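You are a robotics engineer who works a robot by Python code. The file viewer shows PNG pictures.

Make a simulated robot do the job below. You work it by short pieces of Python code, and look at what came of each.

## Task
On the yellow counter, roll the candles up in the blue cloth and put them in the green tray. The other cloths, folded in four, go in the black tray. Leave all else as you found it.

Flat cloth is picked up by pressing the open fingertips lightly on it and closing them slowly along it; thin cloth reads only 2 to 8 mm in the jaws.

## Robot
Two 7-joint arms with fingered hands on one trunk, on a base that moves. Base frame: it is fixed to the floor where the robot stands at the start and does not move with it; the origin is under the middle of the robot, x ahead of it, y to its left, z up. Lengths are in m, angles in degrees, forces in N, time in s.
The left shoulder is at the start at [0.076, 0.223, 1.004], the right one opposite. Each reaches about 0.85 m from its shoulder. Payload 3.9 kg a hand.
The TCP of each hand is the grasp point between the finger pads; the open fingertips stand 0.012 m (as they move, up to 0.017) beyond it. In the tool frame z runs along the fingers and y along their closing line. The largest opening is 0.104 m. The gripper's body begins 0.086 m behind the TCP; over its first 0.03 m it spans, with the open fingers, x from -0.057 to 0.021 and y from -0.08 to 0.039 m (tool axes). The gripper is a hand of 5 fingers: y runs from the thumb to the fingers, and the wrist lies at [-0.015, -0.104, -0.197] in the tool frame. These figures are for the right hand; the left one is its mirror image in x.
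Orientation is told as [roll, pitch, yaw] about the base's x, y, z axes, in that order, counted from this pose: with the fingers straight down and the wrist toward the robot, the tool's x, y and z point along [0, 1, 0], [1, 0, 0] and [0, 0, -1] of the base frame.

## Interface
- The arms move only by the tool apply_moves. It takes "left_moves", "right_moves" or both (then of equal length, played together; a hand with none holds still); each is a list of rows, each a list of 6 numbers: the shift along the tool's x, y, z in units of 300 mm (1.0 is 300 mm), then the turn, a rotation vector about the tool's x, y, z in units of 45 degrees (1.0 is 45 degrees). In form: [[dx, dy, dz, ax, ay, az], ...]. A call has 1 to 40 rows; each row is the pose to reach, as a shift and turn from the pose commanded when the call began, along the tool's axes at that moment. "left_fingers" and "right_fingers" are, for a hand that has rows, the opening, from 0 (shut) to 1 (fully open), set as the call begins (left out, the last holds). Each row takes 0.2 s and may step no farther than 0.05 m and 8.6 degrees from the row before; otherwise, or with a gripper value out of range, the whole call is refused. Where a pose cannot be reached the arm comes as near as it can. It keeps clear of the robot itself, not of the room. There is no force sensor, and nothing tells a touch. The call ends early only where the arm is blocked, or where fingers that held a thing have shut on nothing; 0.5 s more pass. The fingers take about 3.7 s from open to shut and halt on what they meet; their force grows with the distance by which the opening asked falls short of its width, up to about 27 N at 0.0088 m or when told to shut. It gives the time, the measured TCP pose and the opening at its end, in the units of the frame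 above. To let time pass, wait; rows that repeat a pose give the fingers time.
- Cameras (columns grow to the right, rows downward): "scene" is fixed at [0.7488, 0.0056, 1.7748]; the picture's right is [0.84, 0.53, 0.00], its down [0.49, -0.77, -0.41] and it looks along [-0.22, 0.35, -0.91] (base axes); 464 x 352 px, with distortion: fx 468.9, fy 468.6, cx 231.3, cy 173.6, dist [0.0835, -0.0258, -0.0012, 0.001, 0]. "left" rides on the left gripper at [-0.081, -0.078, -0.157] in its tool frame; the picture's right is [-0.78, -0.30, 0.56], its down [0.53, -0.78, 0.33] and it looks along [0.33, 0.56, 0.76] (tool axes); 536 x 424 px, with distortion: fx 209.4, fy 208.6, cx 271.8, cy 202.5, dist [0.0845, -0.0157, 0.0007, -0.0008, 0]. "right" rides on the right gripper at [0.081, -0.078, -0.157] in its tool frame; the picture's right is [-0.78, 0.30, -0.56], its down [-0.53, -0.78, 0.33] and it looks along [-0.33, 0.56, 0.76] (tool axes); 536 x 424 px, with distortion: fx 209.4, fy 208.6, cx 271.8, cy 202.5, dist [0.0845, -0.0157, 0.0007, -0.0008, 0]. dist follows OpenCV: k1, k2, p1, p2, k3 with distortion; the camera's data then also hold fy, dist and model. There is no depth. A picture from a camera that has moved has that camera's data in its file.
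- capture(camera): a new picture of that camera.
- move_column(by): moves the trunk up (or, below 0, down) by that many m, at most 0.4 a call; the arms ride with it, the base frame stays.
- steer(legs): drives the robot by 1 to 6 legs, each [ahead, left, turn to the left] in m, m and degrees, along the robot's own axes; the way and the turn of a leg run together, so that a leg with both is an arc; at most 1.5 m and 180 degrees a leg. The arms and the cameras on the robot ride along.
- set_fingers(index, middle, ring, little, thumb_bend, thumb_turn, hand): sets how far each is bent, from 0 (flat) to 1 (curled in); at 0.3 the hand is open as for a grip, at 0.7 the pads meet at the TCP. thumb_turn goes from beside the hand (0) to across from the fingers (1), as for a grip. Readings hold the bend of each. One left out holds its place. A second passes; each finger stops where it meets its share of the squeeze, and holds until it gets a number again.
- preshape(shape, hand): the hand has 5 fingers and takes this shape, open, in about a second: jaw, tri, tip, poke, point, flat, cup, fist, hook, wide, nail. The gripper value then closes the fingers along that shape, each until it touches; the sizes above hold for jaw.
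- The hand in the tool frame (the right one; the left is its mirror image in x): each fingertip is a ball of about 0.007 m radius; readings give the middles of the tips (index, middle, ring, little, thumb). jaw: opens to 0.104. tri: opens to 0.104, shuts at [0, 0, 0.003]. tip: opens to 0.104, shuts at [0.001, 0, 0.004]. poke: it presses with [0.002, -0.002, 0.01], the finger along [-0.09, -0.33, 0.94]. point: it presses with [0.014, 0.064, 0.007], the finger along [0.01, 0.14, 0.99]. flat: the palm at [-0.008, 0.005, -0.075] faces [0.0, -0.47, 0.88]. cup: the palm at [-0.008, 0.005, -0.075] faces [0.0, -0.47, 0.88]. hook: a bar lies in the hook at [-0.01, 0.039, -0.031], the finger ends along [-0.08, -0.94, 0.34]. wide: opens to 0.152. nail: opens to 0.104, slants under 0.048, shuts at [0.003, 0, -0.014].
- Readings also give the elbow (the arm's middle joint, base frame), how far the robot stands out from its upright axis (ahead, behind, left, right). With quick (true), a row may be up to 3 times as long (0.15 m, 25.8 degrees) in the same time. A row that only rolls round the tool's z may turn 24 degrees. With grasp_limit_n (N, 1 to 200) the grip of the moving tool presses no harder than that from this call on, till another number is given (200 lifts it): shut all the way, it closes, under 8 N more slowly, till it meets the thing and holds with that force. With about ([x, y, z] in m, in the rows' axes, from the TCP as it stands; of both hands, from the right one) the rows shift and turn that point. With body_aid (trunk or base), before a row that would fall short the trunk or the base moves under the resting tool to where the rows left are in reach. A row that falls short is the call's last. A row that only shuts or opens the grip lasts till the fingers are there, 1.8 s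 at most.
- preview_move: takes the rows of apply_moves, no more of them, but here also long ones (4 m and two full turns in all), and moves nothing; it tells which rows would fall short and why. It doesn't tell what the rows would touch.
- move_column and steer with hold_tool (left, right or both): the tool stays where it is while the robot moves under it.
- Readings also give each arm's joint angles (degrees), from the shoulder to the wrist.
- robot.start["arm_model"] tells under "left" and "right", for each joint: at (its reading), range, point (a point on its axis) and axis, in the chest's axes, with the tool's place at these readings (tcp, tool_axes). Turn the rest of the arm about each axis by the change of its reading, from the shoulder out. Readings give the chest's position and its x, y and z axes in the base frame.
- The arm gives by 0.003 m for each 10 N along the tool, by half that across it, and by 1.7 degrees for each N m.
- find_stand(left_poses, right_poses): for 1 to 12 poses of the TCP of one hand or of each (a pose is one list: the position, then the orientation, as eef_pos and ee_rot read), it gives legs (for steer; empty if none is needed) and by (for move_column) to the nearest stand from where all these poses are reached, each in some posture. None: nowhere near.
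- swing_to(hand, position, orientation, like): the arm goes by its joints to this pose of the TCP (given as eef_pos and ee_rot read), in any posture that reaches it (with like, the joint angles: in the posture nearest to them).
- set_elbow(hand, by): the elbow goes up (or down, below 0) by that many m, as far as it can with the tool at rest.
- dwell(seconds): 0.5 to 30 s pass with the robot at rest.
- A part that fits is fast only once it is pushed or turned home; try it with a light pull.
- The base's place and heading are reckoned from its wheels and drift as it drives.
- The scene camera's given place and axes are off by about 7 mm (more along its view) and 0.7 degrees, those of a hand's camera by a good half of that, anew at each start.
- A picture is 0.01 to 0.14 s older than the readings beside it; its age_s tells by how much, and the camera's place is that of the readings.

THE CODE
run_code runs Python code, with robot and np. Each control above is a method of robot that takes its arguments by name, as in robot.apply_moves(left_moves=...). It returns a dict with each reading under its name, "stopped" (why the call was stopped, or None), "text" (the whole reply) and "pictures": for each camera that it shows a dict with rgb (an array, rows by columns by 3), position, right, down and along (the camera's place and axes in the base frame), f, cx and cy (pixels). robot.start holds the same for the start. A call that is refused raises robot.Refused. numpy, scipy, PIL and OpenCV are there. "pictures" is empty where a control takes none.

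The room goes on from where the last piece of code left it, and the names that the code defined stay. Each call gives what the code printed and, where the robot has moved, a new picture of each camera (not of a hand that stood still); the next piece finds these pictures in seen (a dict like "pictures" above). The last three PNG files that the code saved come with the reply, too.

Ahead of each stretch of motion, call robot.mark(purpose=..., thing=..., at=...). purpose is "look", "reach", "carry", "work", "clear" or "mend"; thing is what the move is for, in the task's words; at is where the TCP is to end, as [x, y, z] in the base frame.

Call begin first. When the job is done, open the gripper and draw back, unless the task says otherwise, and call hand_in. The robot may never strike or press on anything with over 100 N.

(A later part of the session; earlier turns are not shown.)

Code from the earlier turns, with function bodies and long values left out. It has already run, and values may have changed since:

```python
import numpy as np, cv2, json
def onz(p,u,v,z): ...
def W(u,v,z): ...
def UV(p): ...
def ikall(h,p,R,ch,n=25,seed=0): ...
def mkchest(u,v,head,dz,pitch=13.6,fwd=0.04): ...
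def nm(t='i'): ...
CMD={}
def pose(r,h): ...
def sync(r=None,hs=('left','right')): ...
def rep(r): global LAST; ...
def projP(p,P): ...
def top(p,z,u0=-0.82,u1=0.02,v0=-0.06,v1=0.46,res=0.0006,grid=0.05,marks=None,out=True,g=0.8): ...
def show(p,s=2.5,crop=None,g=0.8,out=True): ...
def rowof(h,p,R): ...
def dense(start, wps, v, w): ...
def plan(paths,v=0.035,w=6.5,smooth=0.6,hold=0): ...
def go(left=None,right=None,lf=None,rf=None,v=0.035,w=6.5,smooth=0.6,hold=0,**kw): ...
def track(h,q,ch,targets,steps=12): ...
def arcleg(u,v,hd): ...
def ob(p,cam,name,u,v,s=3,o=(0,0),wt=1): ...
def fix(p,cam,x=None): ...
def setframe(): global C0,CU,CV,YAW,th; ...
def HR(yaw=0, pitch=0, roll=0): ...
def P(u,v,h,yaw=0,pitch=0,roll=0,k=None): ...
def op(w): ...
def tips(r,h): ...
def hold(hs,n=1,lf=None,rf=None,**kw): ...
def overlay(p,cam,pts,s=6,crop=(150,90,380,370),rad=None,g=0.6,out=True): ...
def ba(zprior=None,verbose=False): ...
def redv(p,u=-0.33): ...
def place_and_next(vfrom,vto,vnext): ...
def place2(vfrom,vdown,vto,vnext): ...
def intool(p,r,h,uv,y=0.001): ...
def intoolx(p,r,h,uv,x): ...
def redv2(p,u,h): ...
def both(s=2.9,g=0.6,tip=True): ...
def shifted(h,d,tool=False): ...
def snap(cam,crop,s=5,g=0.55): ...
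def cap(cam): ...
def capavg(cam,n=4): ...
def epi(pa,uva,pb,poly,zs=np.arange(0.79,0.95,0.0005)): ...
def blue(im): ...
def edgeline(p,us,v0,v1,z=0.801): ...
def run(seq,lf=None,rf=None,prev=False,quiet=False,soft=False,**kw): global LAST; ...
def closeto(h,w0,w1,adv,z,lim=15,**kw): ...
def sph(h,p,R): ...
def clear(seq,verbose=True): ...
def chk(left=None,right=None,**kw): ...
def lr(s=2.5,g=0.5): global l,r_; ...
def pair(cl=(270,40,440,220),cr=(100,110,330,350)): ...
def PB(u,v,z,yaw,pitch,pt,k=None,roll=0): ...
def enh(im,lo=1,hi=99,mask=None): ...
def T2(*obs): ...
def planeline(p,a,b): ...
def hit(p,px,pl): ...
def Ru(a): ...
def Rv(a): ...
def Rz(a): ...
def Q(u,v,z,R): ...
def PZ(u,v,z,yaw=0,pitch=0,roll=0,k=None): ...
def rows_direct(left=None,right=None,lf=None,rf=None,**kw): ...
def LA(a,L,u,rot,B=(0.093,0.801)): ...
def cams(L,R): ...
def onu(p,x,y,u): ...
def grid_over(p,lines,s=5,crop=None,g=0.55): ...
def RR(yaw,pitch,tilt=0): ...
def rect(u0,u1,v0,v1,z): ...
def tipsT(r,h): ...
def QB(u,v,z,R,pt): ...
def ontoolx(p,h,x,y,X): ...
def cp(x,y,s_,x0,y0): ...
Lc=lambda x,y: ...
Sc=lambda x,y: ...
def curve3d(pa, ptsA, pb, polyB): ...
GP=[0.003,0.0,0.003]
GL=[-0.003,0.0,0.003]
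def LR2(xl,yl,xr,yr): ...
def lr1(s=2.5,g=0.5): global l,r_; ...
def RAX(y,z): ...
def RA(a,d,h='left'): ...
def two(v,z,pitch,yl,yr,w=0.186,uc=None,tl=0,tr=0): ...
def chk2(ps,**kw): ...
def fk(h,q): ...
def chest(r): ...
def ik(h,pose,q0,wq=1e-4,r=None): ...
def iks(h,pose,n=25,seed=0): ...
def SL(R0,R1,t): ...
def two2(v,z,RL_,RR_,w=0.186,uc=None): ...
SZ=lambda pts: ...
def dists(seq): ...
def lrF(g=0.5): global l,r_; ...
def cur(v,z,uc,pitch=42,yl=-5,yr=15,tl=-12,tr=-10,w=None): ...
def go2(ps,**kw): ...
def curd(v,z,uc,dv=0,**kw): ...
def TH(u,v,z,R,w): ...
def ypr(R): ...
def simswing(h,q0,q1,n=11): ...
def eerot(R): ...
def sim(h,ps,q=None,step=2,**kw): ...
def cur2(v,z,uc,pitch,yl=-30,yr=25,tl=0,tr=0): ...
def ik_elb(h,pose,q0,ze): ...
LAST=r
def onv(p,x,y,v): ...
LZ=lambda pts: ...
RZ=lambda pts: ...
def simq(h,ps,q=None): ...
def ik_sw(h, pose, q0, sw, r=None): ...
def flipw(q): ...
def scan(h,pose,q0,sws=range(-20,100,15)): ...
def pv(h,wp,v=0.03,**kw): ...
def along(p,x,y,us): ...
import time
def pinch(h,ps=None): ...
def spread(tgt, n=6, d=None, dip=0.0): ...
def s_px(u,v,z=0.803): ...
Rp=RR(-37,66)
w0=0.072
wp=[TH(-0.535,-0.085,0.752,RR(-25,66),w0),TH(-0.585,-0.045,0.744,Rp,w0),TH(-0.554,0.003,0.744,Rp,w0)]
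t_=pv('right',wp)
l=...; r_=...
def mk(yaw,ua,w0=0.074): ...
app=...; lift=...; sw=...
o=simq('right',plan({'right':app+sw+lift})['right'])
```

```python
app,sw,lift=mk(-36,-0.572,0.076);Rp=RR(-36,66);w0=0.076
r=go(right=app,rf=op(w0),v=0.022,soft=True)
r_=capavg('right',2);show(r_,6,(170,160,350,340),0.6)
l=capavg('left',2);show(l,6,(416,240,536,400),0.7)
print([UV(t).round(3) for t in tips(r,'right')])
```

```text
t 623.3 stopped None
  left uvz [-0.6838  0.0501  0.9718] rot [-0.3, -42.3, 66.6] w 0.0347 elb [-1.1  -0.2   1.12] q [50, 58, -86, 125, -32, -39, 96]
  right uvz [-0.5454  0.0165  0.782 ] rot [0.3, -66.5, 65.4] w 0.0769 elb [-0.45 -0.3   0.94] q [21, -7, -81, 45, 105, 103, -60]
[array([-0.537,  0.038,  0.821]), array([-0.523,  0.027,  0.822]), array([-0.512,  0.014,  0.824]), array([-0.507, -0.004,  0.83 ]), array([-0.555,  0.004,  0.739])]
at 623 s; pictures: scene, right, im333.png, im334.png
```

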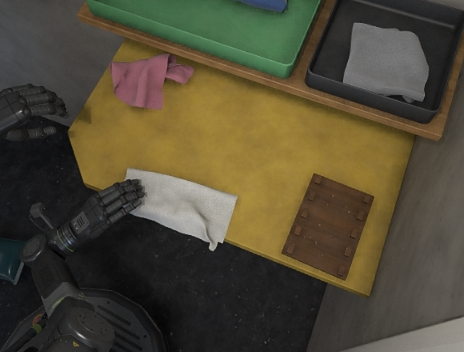

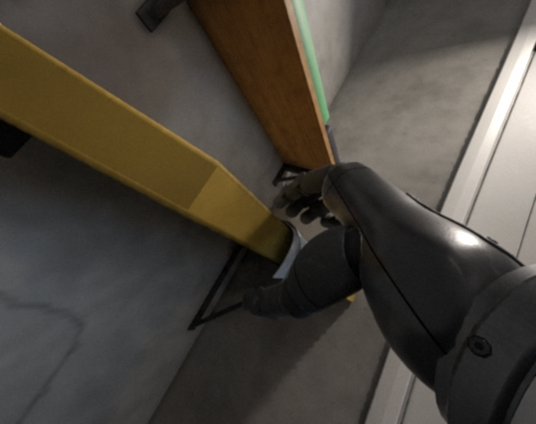

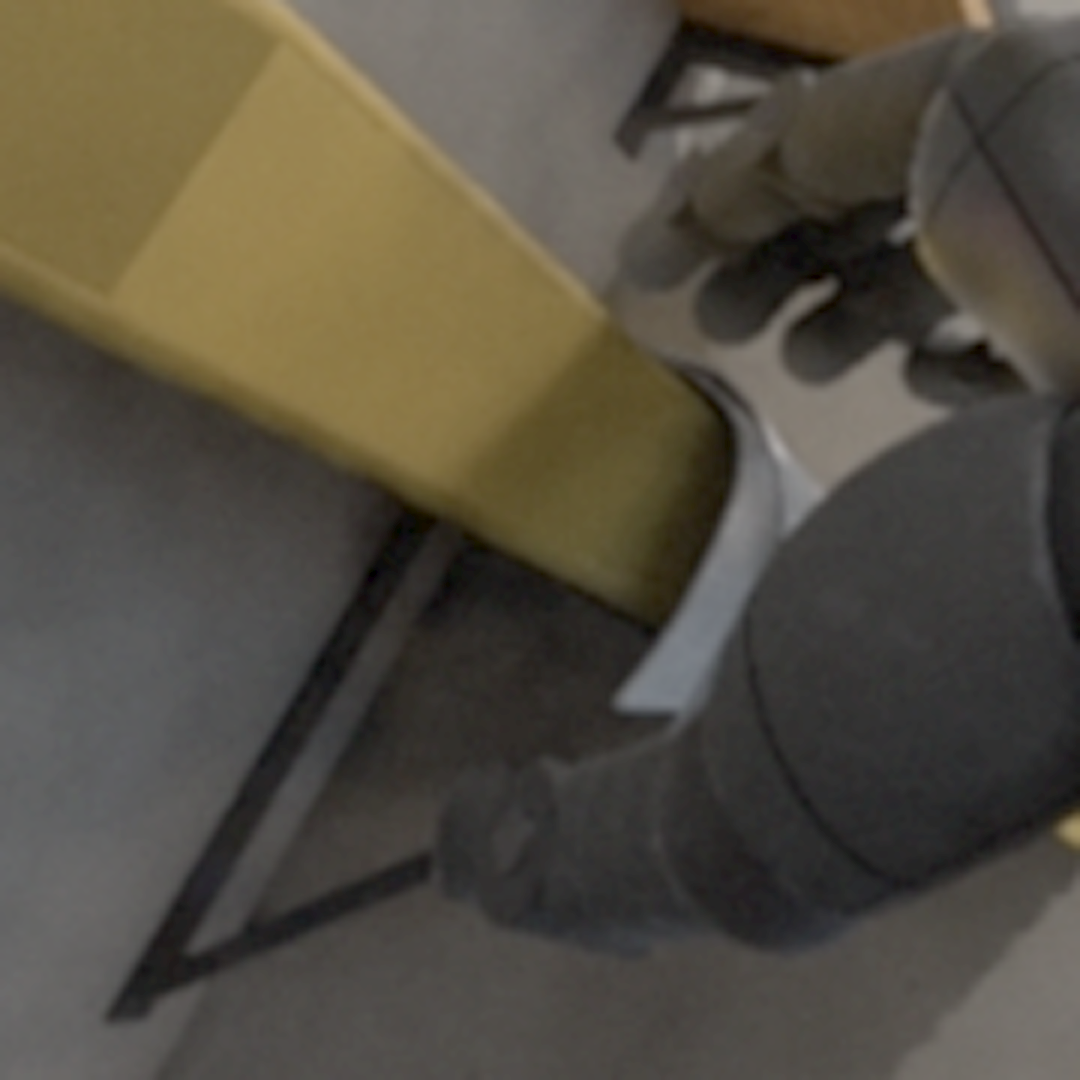

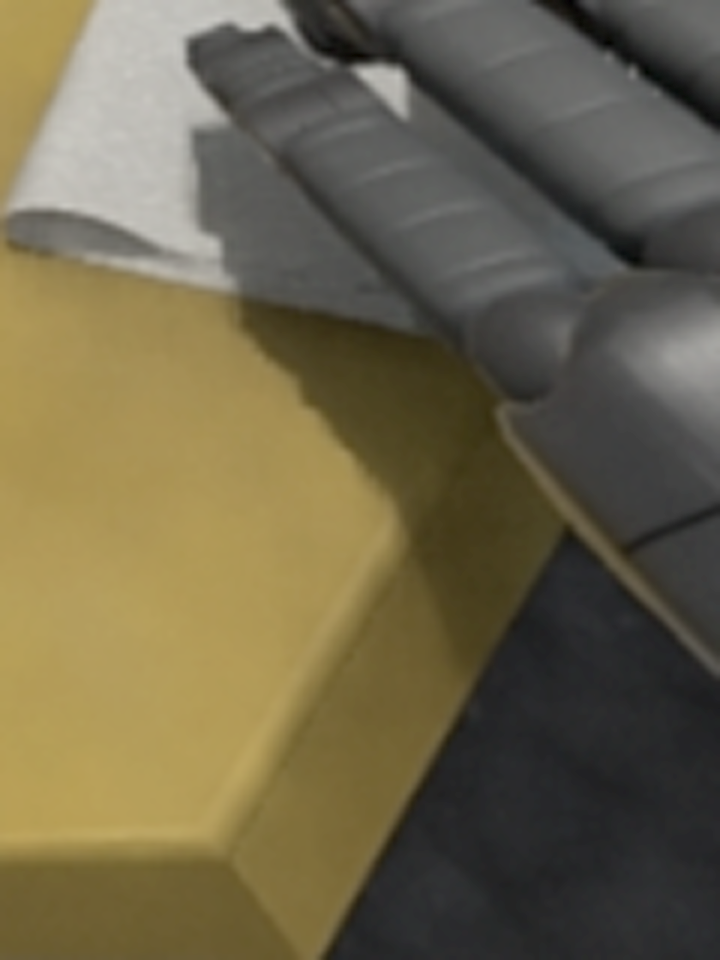

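```python
def sweep(h,Rp,pts,w0,w1,n=None):
    # thumb tip follows pts while the opening goes w0->w1
    n=n or int(np.ceil((w0-w1)/0.028/0.2));pts=np.array(pts);d=np.r_[0,np.cumsum(np.linalg.norm(np.diff(pts,axis=0),axis=1))];out=[]
    for i in range(1,n+1):
        t=d[-1]*i/n;X=[np.interp(t,d,pts[:,k]) for k in range(3)];w=max(w1,w0-0.028*0.2*i)
        out.append(TH(*X,Rp,w))
    return out
pts=[(-0.554,0.003,0.741),(-0.547,0.001,0.757),(-0.544,-0.012,0.766),(-0.544,-0.024,0.778),(-0.544,-0.032,0.793)]
r=run({'right':sweep('right',Rp,pts,0.076,0.022)},rf=op(0.022),soft=True)
r_=capavg('right',2);show(r_,7,(200,170,350,320),0.6)
l=capavg('left',2);show(l,6,(416,240,536,400),0.7)
s=cap('scene');show(s,8,(90,170,170,250))
print([UV(t).round(3) for t in tips(r,'right')])
```

```text
!! stopped in row 10 (right hand): the held thing left the tool; the commanded pose is now the measured one {'right': 0.0077}
t 625.6 stopped stopped in row 10 (right hand): the held thing left the tool; the commanded pose is now the measured one
  left uvz [-0.6838  0.0499  0.9718] rot [-0.3, -42.3, 66.6] w 0.0347 elb [-1.1  -0.2   1.12] q [50, 58, -86, 125, -32, -39, 96]
  right uvz [-0.5416 -0.0239  0.8051] rot [-0.1, -66.4, 65.4] w 0.0211 elb [-0.42 -0.33  0.93] q [15, -1, -78, 62, 97, 106, -69]
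t 625.6 stopped stopped in row 10 (right hand): the held thing left the tool; the commanded pose is now the measured one
  left uvz [-0.6838  0.0499  0.9718] rot [-0.3, -42.3, 66.6] w 0.0347 elb [-1.1  -0.2   1.12] q [50, 58, -86, 125, -32, -39, 96]
  right uvz [-0.5416 -0.0239  0.8051] rot [-0.1, -66.4, 65.4] w 0.0211 elb [-0.42 -0.33  0.93] q [15, -1, -78, 62, 97, 106, -69]
[array([-0.54 , -0.012,  0.82 ]), array([-0.526, -0.023,  0.82 ]), array([-0.514, -0.033,  0.822]), array([-0.508, -0.051,  0.829]), array([-0.544, -0.028,  0.786])]
at 626 s; pictures: scene, right, im335.png, im336.png, im337.png
```

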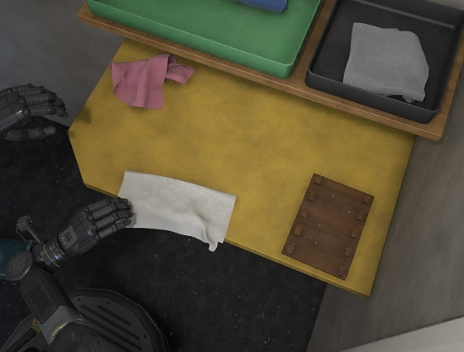

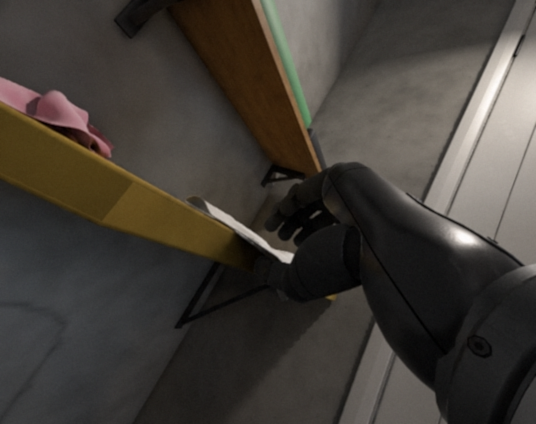

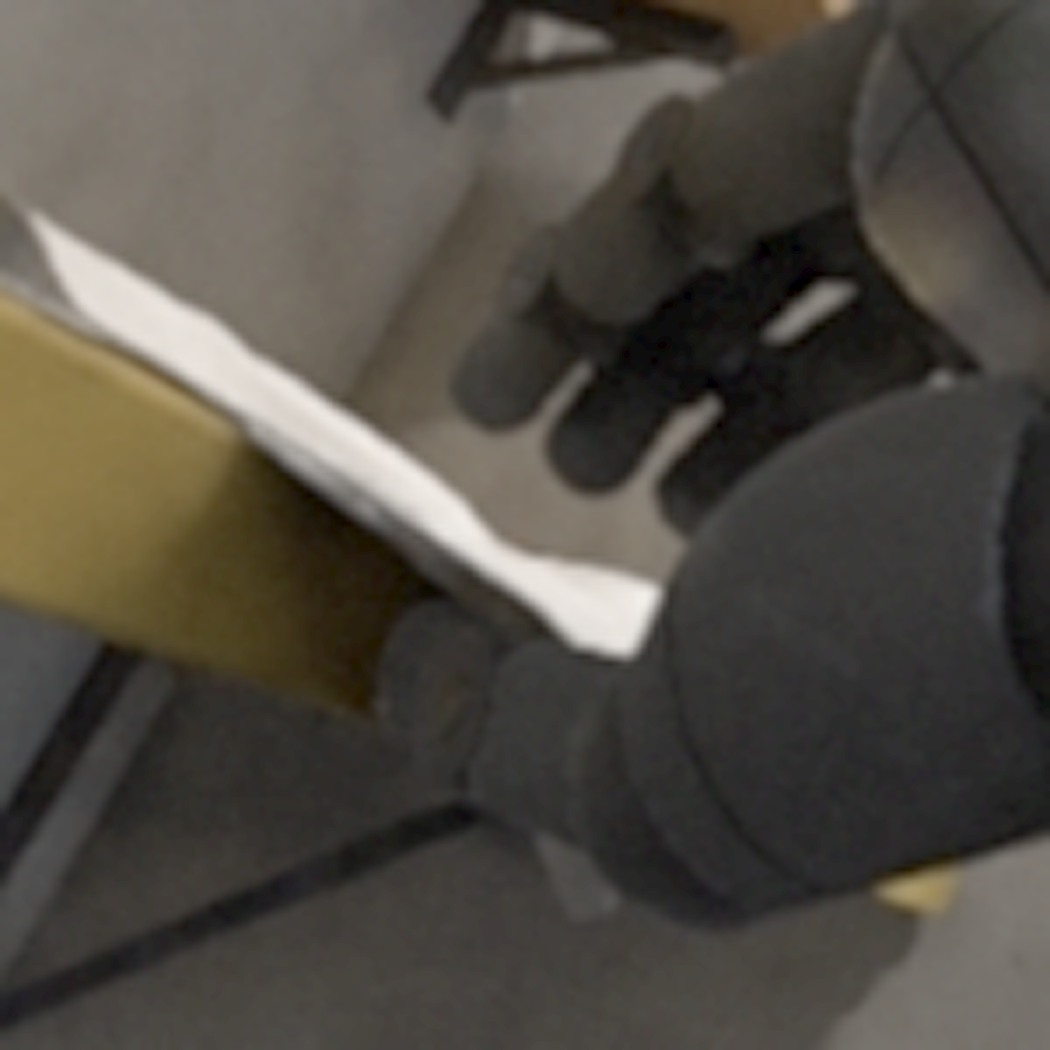

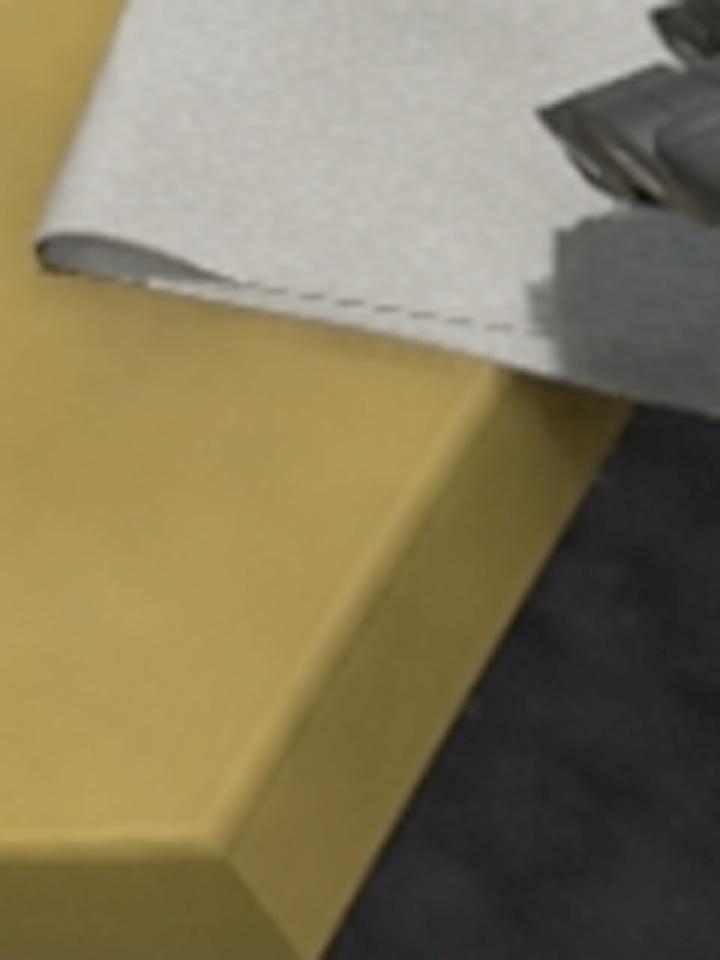

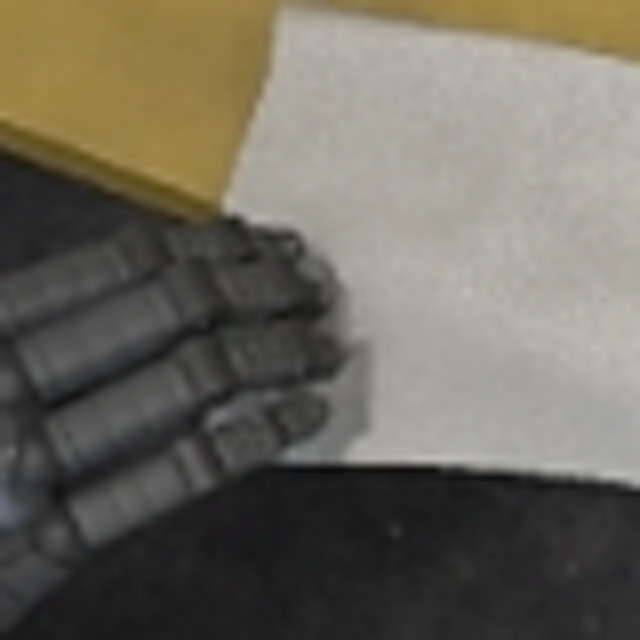

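```python
s=capavg('scene',2);top(s,0.80,u0=-0.64,u1=-0.42,v0=-0.11,v1=0.11,res=0.0003,marks=[(-0.544,-0.028)])
for x,y in[(720,418),(560,382),(400,340)]: print(UV(onz(l,*cp(x,y,6,416,240),0.80)).round(3))
print(UV(onz(l,*cp(530,330,6,416,240),0.803)).round(3))
```

```text
[-0.564 -0.021  0.8  ]
[-0.566 -0.006  0.8  ]
[-0.568  0.011  0.8  ]
[-0.561 -0.003  0.803]
at 626 s; pictures: top338.png
```

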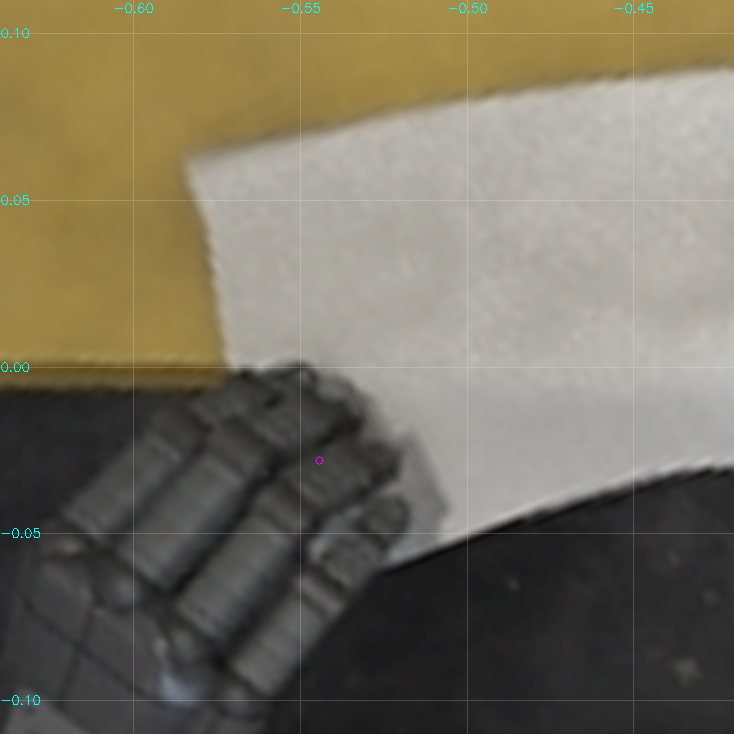

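```python
a_=shifted('right',(0.0,-0.007,0.003));b_=shifted('right',(0.0,-0.012,0.005))
r=run({'right':[a_,b_,b_,b_,b_,b_]},rf=0,soft=True,grasp_limit_n=20)
r_=capavg('right',2);show(r_,7,(200,170,350,320),0.6)
lift=[QB(-0.53,-0.005,0.87,RR(-28,66),GP),QB(-0.50,0.04,0.96,RR(-10,62),GP),QB(-0.47,0.07,1.10,RR(15,55),GP)]
o=simq('right',plan({'right':lift})['right'])
for x in o[::1]: print(x[0].round().astype(int),round(x[1],4),x[2].round(2))
print(pv('right',lift))
```

```text
t 628.1 stopped None
  left uvz [-0.6838  0.0499  0.9719] rot [-0.3, -42.3, 66.6] w 0.0347 elb [-1.1  -0.2   1.12] q [50, 58, -86, 125, -32, -39, 96]
  right uvz [-0.5418 -0.0365  0.8109] rot [-0.1, -66.3, 65.5] w 0.0 elb [-0.41 -0.35  0.92] q [12, 0, -75, 66, 93, 104, -71]
[ 13   3 -75  70  93 102 -74] 0.0 [-0.4  -0.35  0.92]
[ 14   7 -75  79  94  99 -78] 0.0 [-0.37 -0.34  0.92]
[ 16  13 -75  89  97  94 -82] 0.0 [-0.34 -0.33  0.93]
[ 18  18 -75  98 101  89 -85] 0.0 [-0.31 -0.33  0.94]
[ 21  24 -74 106 106  83 -88] 0.0 [-0.28 -0.32  0.96]
[ 24  30 -72 113 113  77 -90] 0.0 [-0.24 -0.31  0.98]
[ 28  35 -71 120 121  71 -92] 0.0 [-0.21 -0.31  1.  ]
[ 32  41 -69 125 130  66 -94] 0.0 [-0.19 -0.3   1.02]
[ 37  46 -67 128 141  59 -95] 0.0 [-0.16 -0.29  1.06]
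[ 43  51 -65 130 151  53 -96] 0.0 [-0.14 -0.29  1.09]
[ 46  54 -65 130 157  48 -97] 0.0 [-0.13 -0.29  1.1 ]
(12, 'every row is in reach\nright ')
at 628 s; pictures: scene, right, im339.png
```

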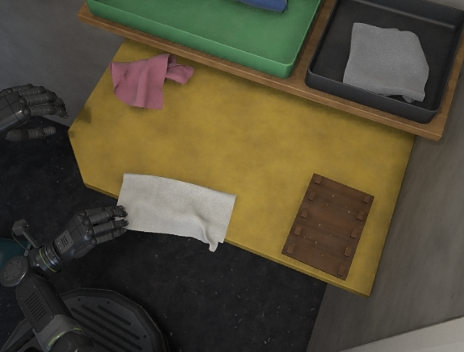

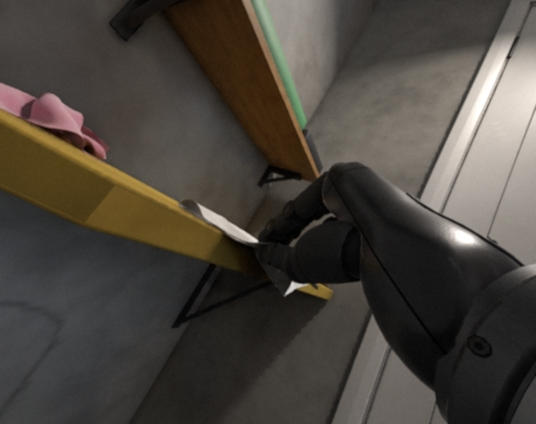

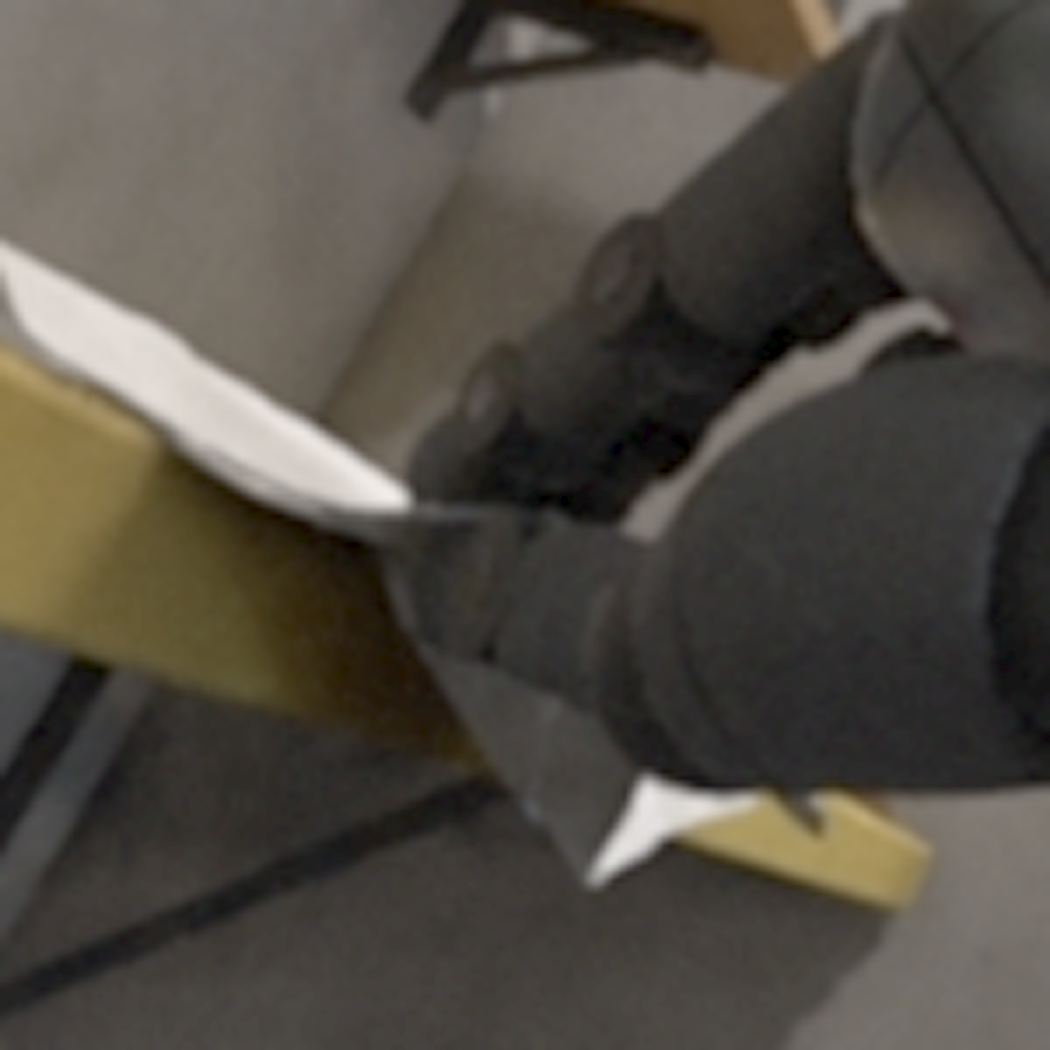

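```python
def low_elbow(h,pose_,q):
    # follow the self-motion down to the lowest elbow
    best=None
    cpos,cR=chest(LAST);pts=fk(h,q)[2];dn=cR.T@np.array([0,0,-1.]);sg=1 if h=='right' else -1
    S,E,Wr=pts[1],pts[3],pts[5];a=(Wr-S)/np.linalg.norm(Wr-S);d=dn-a*(a@dn);d/=np.linalg.norm(d);o=np.cross(d,a)*sg;sw=np.degrees(np.arctan2((E-S)@o,(E-S)@d))
    for s_ in np.arange(sw,-30,-3):
        q,e,el=ik_sw(h,pose_,q,s_)
        if best is None or el[2]<best[1][2]-0.0004: best=(q.copy(),el,s_)
        else: break
    return best
q0=np.array(LAST['right_joint angles'],float)
for k,mid in enumerate([lift[:1],lift[:2],[lift[0],QB(-0.50,0.04,0.96,RR(-5,66),GP),QB(-0.485,0.06,1.03,RR(5,66),GP)]]):
    q=simq('right',plan({'right':mid})['right'])[-1][0];q1,el,s_=low_elbow('right',mid[-1],q);print(k,q.round(),'->',q1.round(),el.round(3),round(s_))
    sv=CMD['right'];CMD['right']=mid[-1];seq=plan({'right':(lift[1:] if k==0 else lift[2:])})['right'];CMD['right']=sv
    o=simq('right',seq,q1);print('   ',[x[0][4:].round().astype(int).tolist() for x in o],o[-1][2].round(2))
```

```text
0 [ 15.  10. -75.  85.  95.  96. -81.] -> [  1.   4. -55.  85.  78.  80. -80.] [-0.395 -0.407  0.914] 5
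    [[81, 75, -83], [86, 69, -87], [94, 62, -92], [104, 57, -97], [116, 53, -103], [130, 51, -108], [144, 49, -111], [156, 46, -113], [164, 44, -113]] [-0.16 -0.31  1.05]
1 [ 24.  29. -72. 112. 112.  77. -89.] -> [ -6.   7. -34. 112.  94.  40. -99.] [-0.372 -0.445  0.915] 4
    [[102, 38, -105], [118, 39, -114], [135, 41, -121], [150, 43, -124], [162, 43, -125], [164, 44, -114]] [-0.16 -0.32  1.05]
2 [ 33.  43. -72. 121. 119.  61. -82.] -> [  -6.    4.  -17.  121.  145.   13. -145.] [-0.384 -0.441  0.914] 3
    [[151, 20, -145], [162, 30, -146], [164, 39, -129], [164, 44, -114]] [-0.16 -0.32  1.05]
at 628 s; pictures: none, as the robot has not moved
```

```python
res=[]
for y1,p1,y2,p2,u2,y3,p3 in[(-20,68,10,70,-0.50,30,60),(-10,70,25,72,-0.50,35,60),(-15,72,20,78,-0.49,35,70),(-15,66,20,62,-0.48,35,55),(-10,75,25,80,-0.48,40,75)]:
    wp=[QB(-0.53,-0.005,0.87,RR(y1,p1),GP),QB(u2,0.04,0.96,RR(y2,p2),GP),QB(-0.47,0.07,1.10,RR(y3,p3),GP)]
    o=simq('right',plan({'right':wp})['right']);q=o[-1][0];q1,el,s_=low_elbow('right',wp[-1],q)
    print((y1,p1,y2,p2,y3,p3),[x[0][4:6].round().astype(int).tolist() for x in o[::2]],q.round().astype(int),o[-1][2].round(2),'low',q1.round().astype(int),el.round(2))
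```

```text
(-20, 68, 10, 70, 30, 60) [[93, 102], [94, 93], [97, 81], [99, 69], [106, 56], [119, 40], [130, 27]] [ 54  62 -75 122 130  27 -63] [-0.11 -0.31  1.15] low [  10    2    5  123  238   50 -218] [-0.38 -0.35  0.92]
(-10, 70, 25, 72, 35, 60) [[93, 102], [93, 94], [93, 84], [94, 72], [91, 61], [91, 49], [104, 34], [116, 23]] [ 61  63 -81 119 116  23 -46] [-0.11 -0.31  1.16] low [  12    3    7  120  245   53 -222] [-0.37 -0.34  0.93]
(-15, 72, 20, 78, 35, 70) [[93, 102], [91, 95], [91, 86], [90, 77], [87, 68], [86, 57], [92, 44], [93, 33]] [ 56  61 -82 116  93  33 -29] [-0.11 -0.3   1.14] low [  8   3   6 116 -98  44 121] [-0.38 -0.36  0.92]
(-15, 66, 20, 62, 35, 55) [[93, 102], [95, 92], [99, 80], [104, 66], [106, 50], [116, 36], [132, 22]] [ 62  64 -79 121 136  18 -64] [-0.1  -0.31  1.17] low [  14    2    7  121  239   60 -217] [-0.38 -0.33  0.93]
(-10, 75, 25, 80, 40, 75) [[93, 102], [90, 95], [88, 87], [87, 78], [83, 69], [79, 61], [80, 49], [78, 40]] [ 59  60 -88 110  78  40 -12] [-0.11 -0.29  1.15] low [  9   4   7 110 -83  47 110] [-0.37 -0.36  0.92]
at 628 s; pictures: none, as the robot has not moved
```

```python
fin=QB(-0.46,0.07,1.09,RR(15,48),GP)
def planfrom(h,start,wp,**kw):
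    sv=CMD[h];CMD[h]=start;seq=plan({h:wp},**kw)[h];CMD[h]=sv;return seq
for (yA,pA,zA) in[(5,66,0.93),(15,66,0.95),(15,72,0.98),(25,70,0.96),(10,74,1.0)]:
    A=[QB(-0.53,-0.005,0.87,RR(-20,66),GP),QB(-0.50,0.04,zA,RR(yA,pA),GP)]
    q=simq('right',plan({'right':A})['right'])[-1][0];q1,el,s_=low_elbow('right',A[-1],q)
    o=simq('right',planfrom('right',A[-1],[fin]),q1)
    print((yA,pA,zA),q.round().astype(int),'->',q1.round().astype(int),[x[0][4:6].round().astype(int).tolist() for x in o],o[-1][0].round().astype(int),o[-1][2].round(2))
```

```text
(5, 66, 0.93) [ 27  38 -79 107 103  65 -68] -> [-12   6 -21 107  50  15 -50] [[50, 5], [43, -14], [35, -29], [28, -44], [25, -57], [23, -64]] [ 11 -14   5 130  23 -64 -29] [-0.47 -0.33  0.93]
(15, 66, 0.95) [ 32  45 -81 110 101  56 -60] -> [-12   5 -12 110 -49   9  52] [[-46, 0], [-37, -14], [-25, -26], [-14, -36], [-4, -43], [2, -47]] [ 25  42 -34 130   2 -47  46] [-0.18 -0.32  1.02]
(15, 72, 0.98) [ 33  45 -81 111  97  59 -58] -> [-11   5 -13 111 -30  12  34] [[-28, 3], [-21, -13], [-11, -29], [1, -42], [7, -48]] [ 20  35 -26 130   7 -48  34] [-0.21 -0.33  0.99]
(25, 70, 0.96) [ 37  48 -85 106  89  52 -43] -> [ -9   3  -5 106 -62  26  70] [[-66, 17], [-105, 25], [-127, 38], [-141, 50], [-152, 60], [-156, 65]] [  12  -17    7  130 -156   65  148] [-0.49 -0.33  0.94]
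(10, 74, 1.0) [ 31  43 -79 113  99  63 -65] -> [-11   4 -16 113   5  10  -5] [[6, 4], [7, -9], [9, -22], [12, -36], [15, -47], [17, -53]] [ 13  13 -10 130  17 -53   4] [-0.32 -0.34  0.93]
at 628 s; pictures: none, as the robot has not moved
```

```python
robot.mark(purpose='work',thing='white cloth (hang the strip for the second fold)',at=list(map(float,W(-0.46,0.07,1.09))))
A=[QB(-0.53,-0.005,0.87,RR(-20,68),GP),QB(-0.495,0.045,0.97,RR(6,73),GP)]
t_=pv('right',A);print(t_)
r=go(right=A,v=0.03,soft=True)
r=robot.set_elbow(hand='right',by=-0.12);rep(r)
o=simq('right',plan({'right':[fin]})['right']);print([x[0][4:6].round().astype(int).tolist() for x in o],o[-1][2].round(2),pv('right',[fin]))
```

```text
(8, 'every row is in reach\nright ')
t 630.2 stopped None
  left uvz [-0.6834  0.0501  0.9717] rot [-0.3, -42.3, 66.6] w 0.0347 elb [-1.1  -0.2   1.12] q [50, 58, -86, 125, -32, -39, 96]
  right uvz [-0.4916  0.0424  0.9715] rot [-0.2, -72.9, 107.9] w 0.0 elb [-0.19 -0.31  1.01] q [29, 40, -79, 109, 98, 67, -65]
t 632.6 stopped None
  left uvz [-0.6839  0.0496  0.972 ] rot [-0.3, -42.3, 66.6] w 0.0347 elb [-1.1  -0.2   1.12] q [51, 58, -86, 125, -32, -39, 96]
  right uvz [-0.4919  0.0418  0.9714] rot [0.6, -73.0, 107.2] w 0.0 elb [-0.37 -0.47  0.92] q [-10, 8, -20, 109, 37, 17, -36]
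[[37, 9], [35, -8], [30, -24], [25, -40], [23, -53], [22, -61]] [-0.43 -0.34  0.93] (6, 'every row is in reach\nright ')
at 633 s; pictures: scene, right
```

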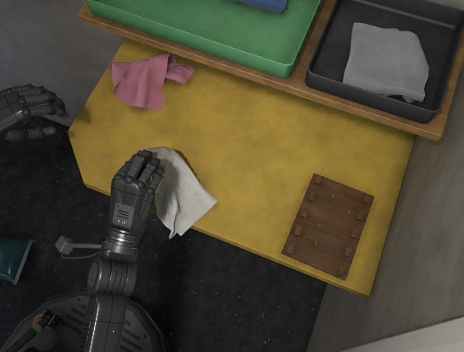

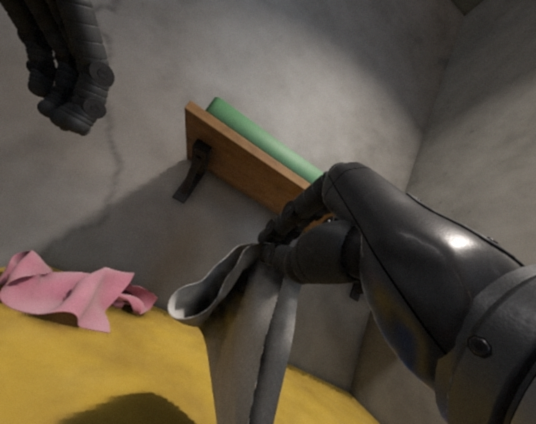

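```python
fin=QB(-0.455,0.07,1.10,RR(18,48),GP)
Lw=[QB(-0.625,0.085,1.03,RA(-8,25),GL)]
S_=plan({'left':Lw,'right':[fin]},smooth=1.0);clear(S_)
for h in('left','right'):
    o=simq(h,S_[h]);print(h,round(max(x[1] for x in o),4),o[-1][0].round().astype(int),o[-1][2].round(2),[x[0][4:6].round().astype(int).tolist() for x in o])
chk(left=Lw,right=[fin],smooth=1.0)
```

```text
clear {}
left 0.0 [  77   52 -100  105   33   -4  119] [-1.07 -0.15  1.19] [[-28, -38], [-24, -36], [-18, -34], [-12, -31], [-6, -28], [-1, -25], [5, -22], [11, -19], [17, -16], [22, -12], [27, -9], [31, -6], [33, -4]]
right 0.0 [ 13  -2   2 130  28 -63 -19] [-0.4  -0.33  0.93] [[37, 14], [38, 9], [37, 1], [37, -7], [35, -15], [33, -22], [31, -29], [30, -37], [29, -43], [28, -50], [28, -56], [28, -60], [28, -63]]
clear {}
14 rows every row is in reach
left
at 633 s; pictures: scene
```

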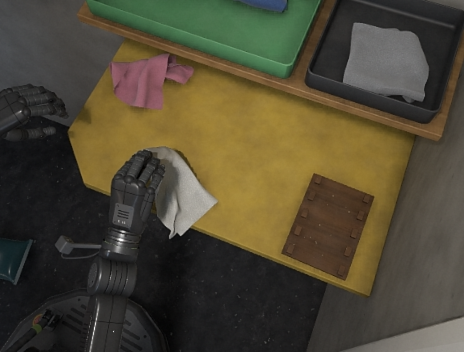

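```python
r=go(left=Lw,right=[fin],smooth=1.0,lf=op(0.036),soft=True)
time.sleep(3)
lr1(g=0.8)
s=cap('scene');show(s,6,(60,80,240,240))
```

```text
t 636.5 stopped None
  left uvz [-0.6286  0.0843  1.0289] rot [-65.1, -0.1, 93.5] w 0.0363 elb [-1.07 -0.15  1.18] q [76, 53, -97, 107, 34, -5, 117]
  right uvz [-0.4511  0.0692  1.1025] rot [0.0, -48.0, 119.4] w 0.0 elb [-0.33 -0.33  0.93] q [14, 12, -6, 131, 25, -56, -3]
at 637 s; pictures: scene, right, left, i340.png, im341.png
```

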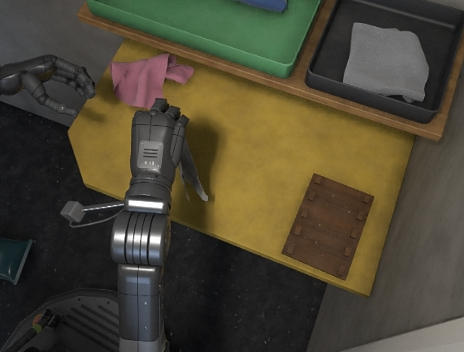

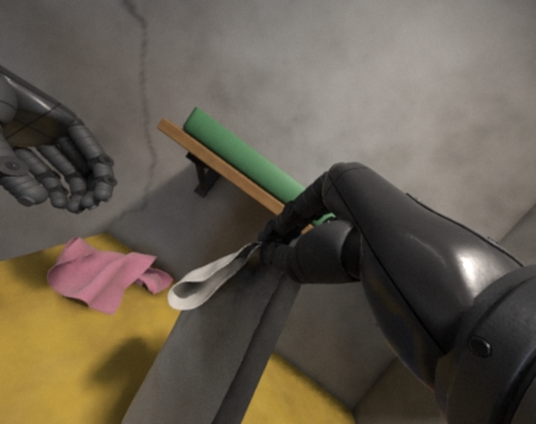

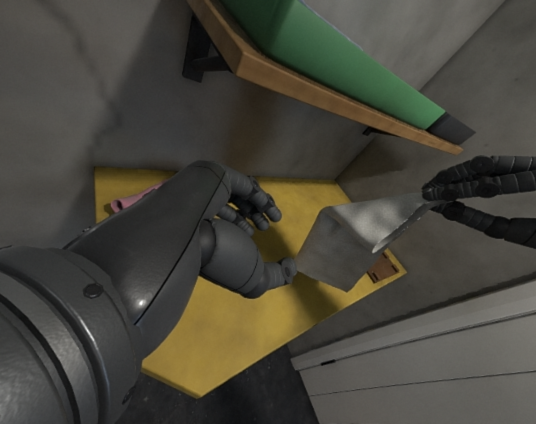

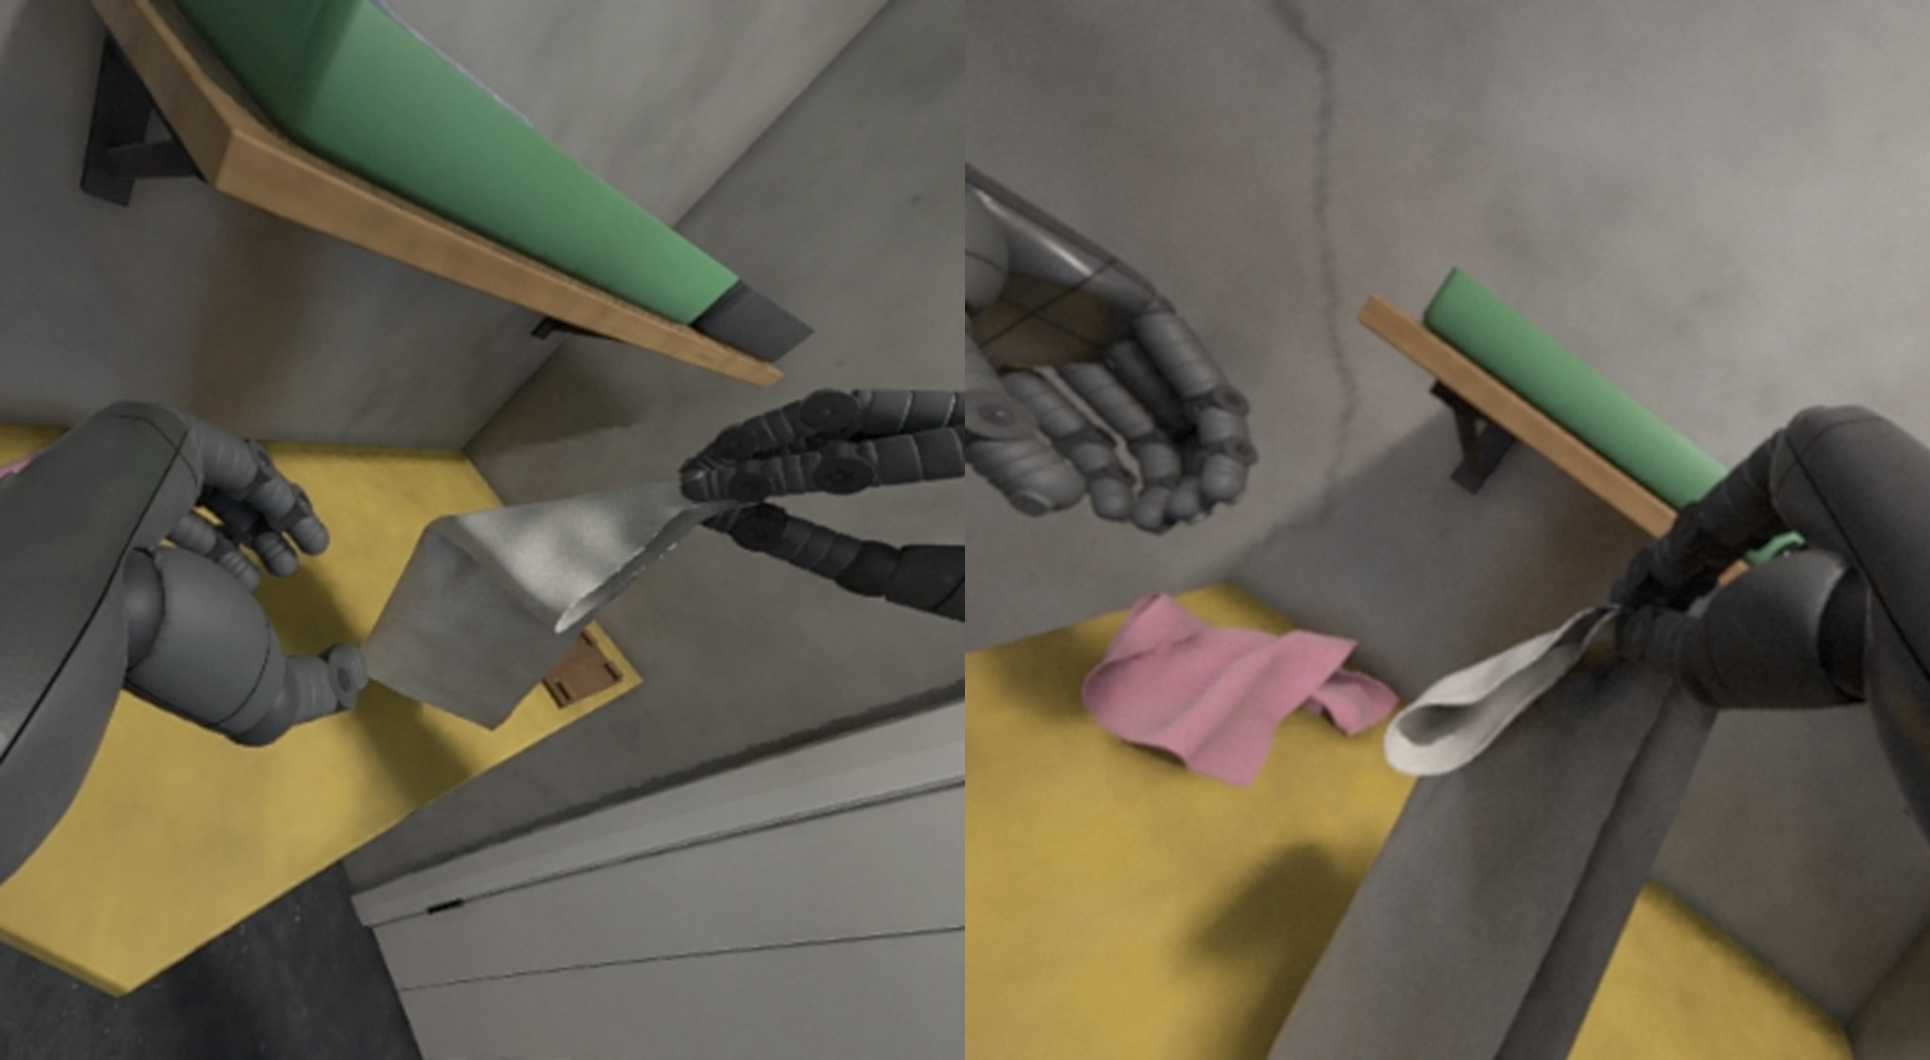

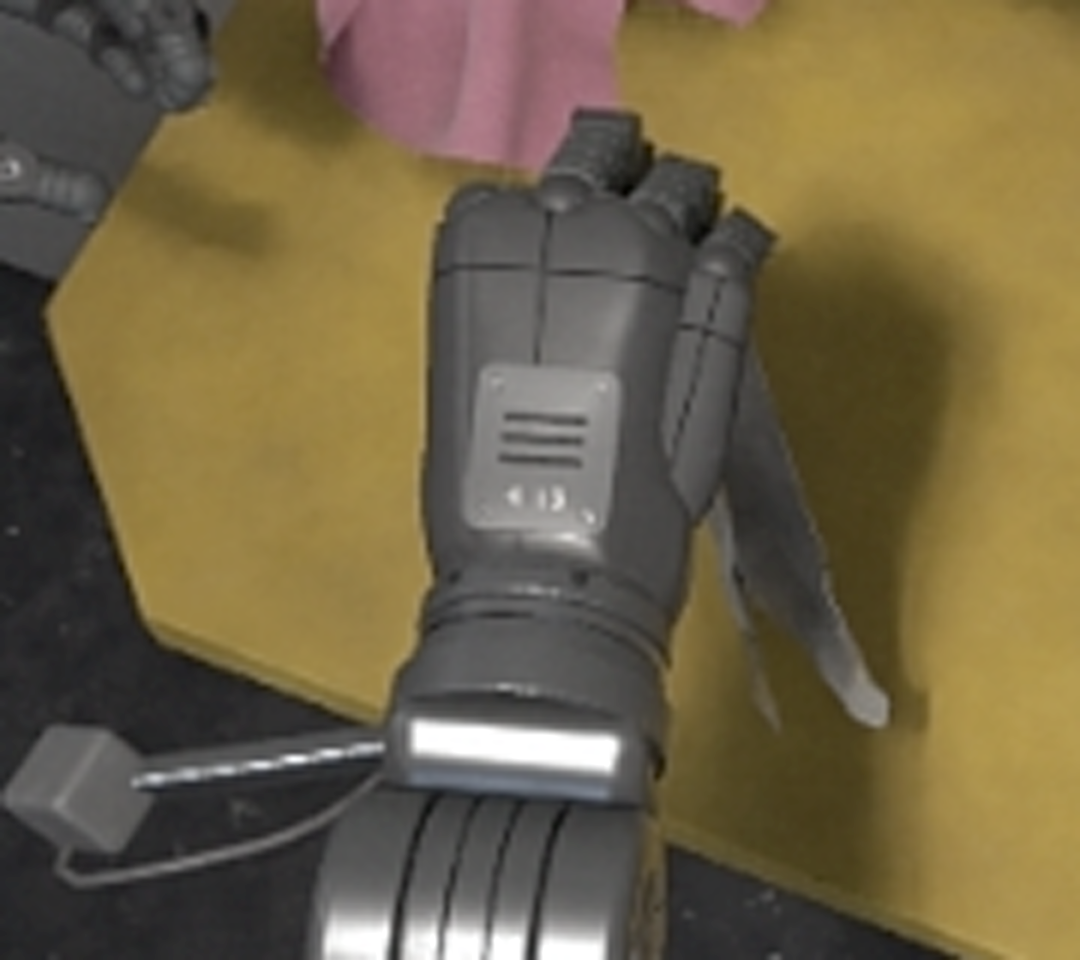

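```python
l=cap('left');r_=cap('right')
show(l,8,(290,170,450,300),0.9);show(r_,8,(150,220,310,340),0.8)
print('corner',LR2(558,630,1395,768),'pin',pinch('right'))
curve3d(l,[cp(x,y,2.5,150,0) for x,y in[(580,610),(620,570),(660,535),(690,512)]],r_,[cp(x-965,y,2.5,0,0) for x,y in[(1392,740),(1410,708),(1470,700),(1530,668),(1570,635),(1610,607)]])
for v in(0.06,0.08,0.10,0.12): print('kink',onv(l,*cp(445,520,2.5,150,0),v))
```

```text
corner (array([-0.4887,  0.0456,  1.0218]), [0.0033, 0.0033]) pin [-0.455  0.07   1.1  ]
[381.5 243.5] (array([-0.4901,  0.0498,  1.0411]), 0.0)
[397.5 227.5] (array([-0.4747,  0.0571,  1.0617]), 0.0)
[413.5 213.5] (array([-0.4679,  0.0615,  1.0832]), 0.0001)
[425.5 204.3] (array([-0.4632,  0.0632,  1.0965]), 0.0008)
kink [-0.6549  0.06    1.1107]
kink [-0.6072  0.08    1.0813]
kink [-0.5596  0.1     1.0519]
kink [-0.5119  0.12    1.0225]
at 637 s; pictures: im342.png, im343.png
```

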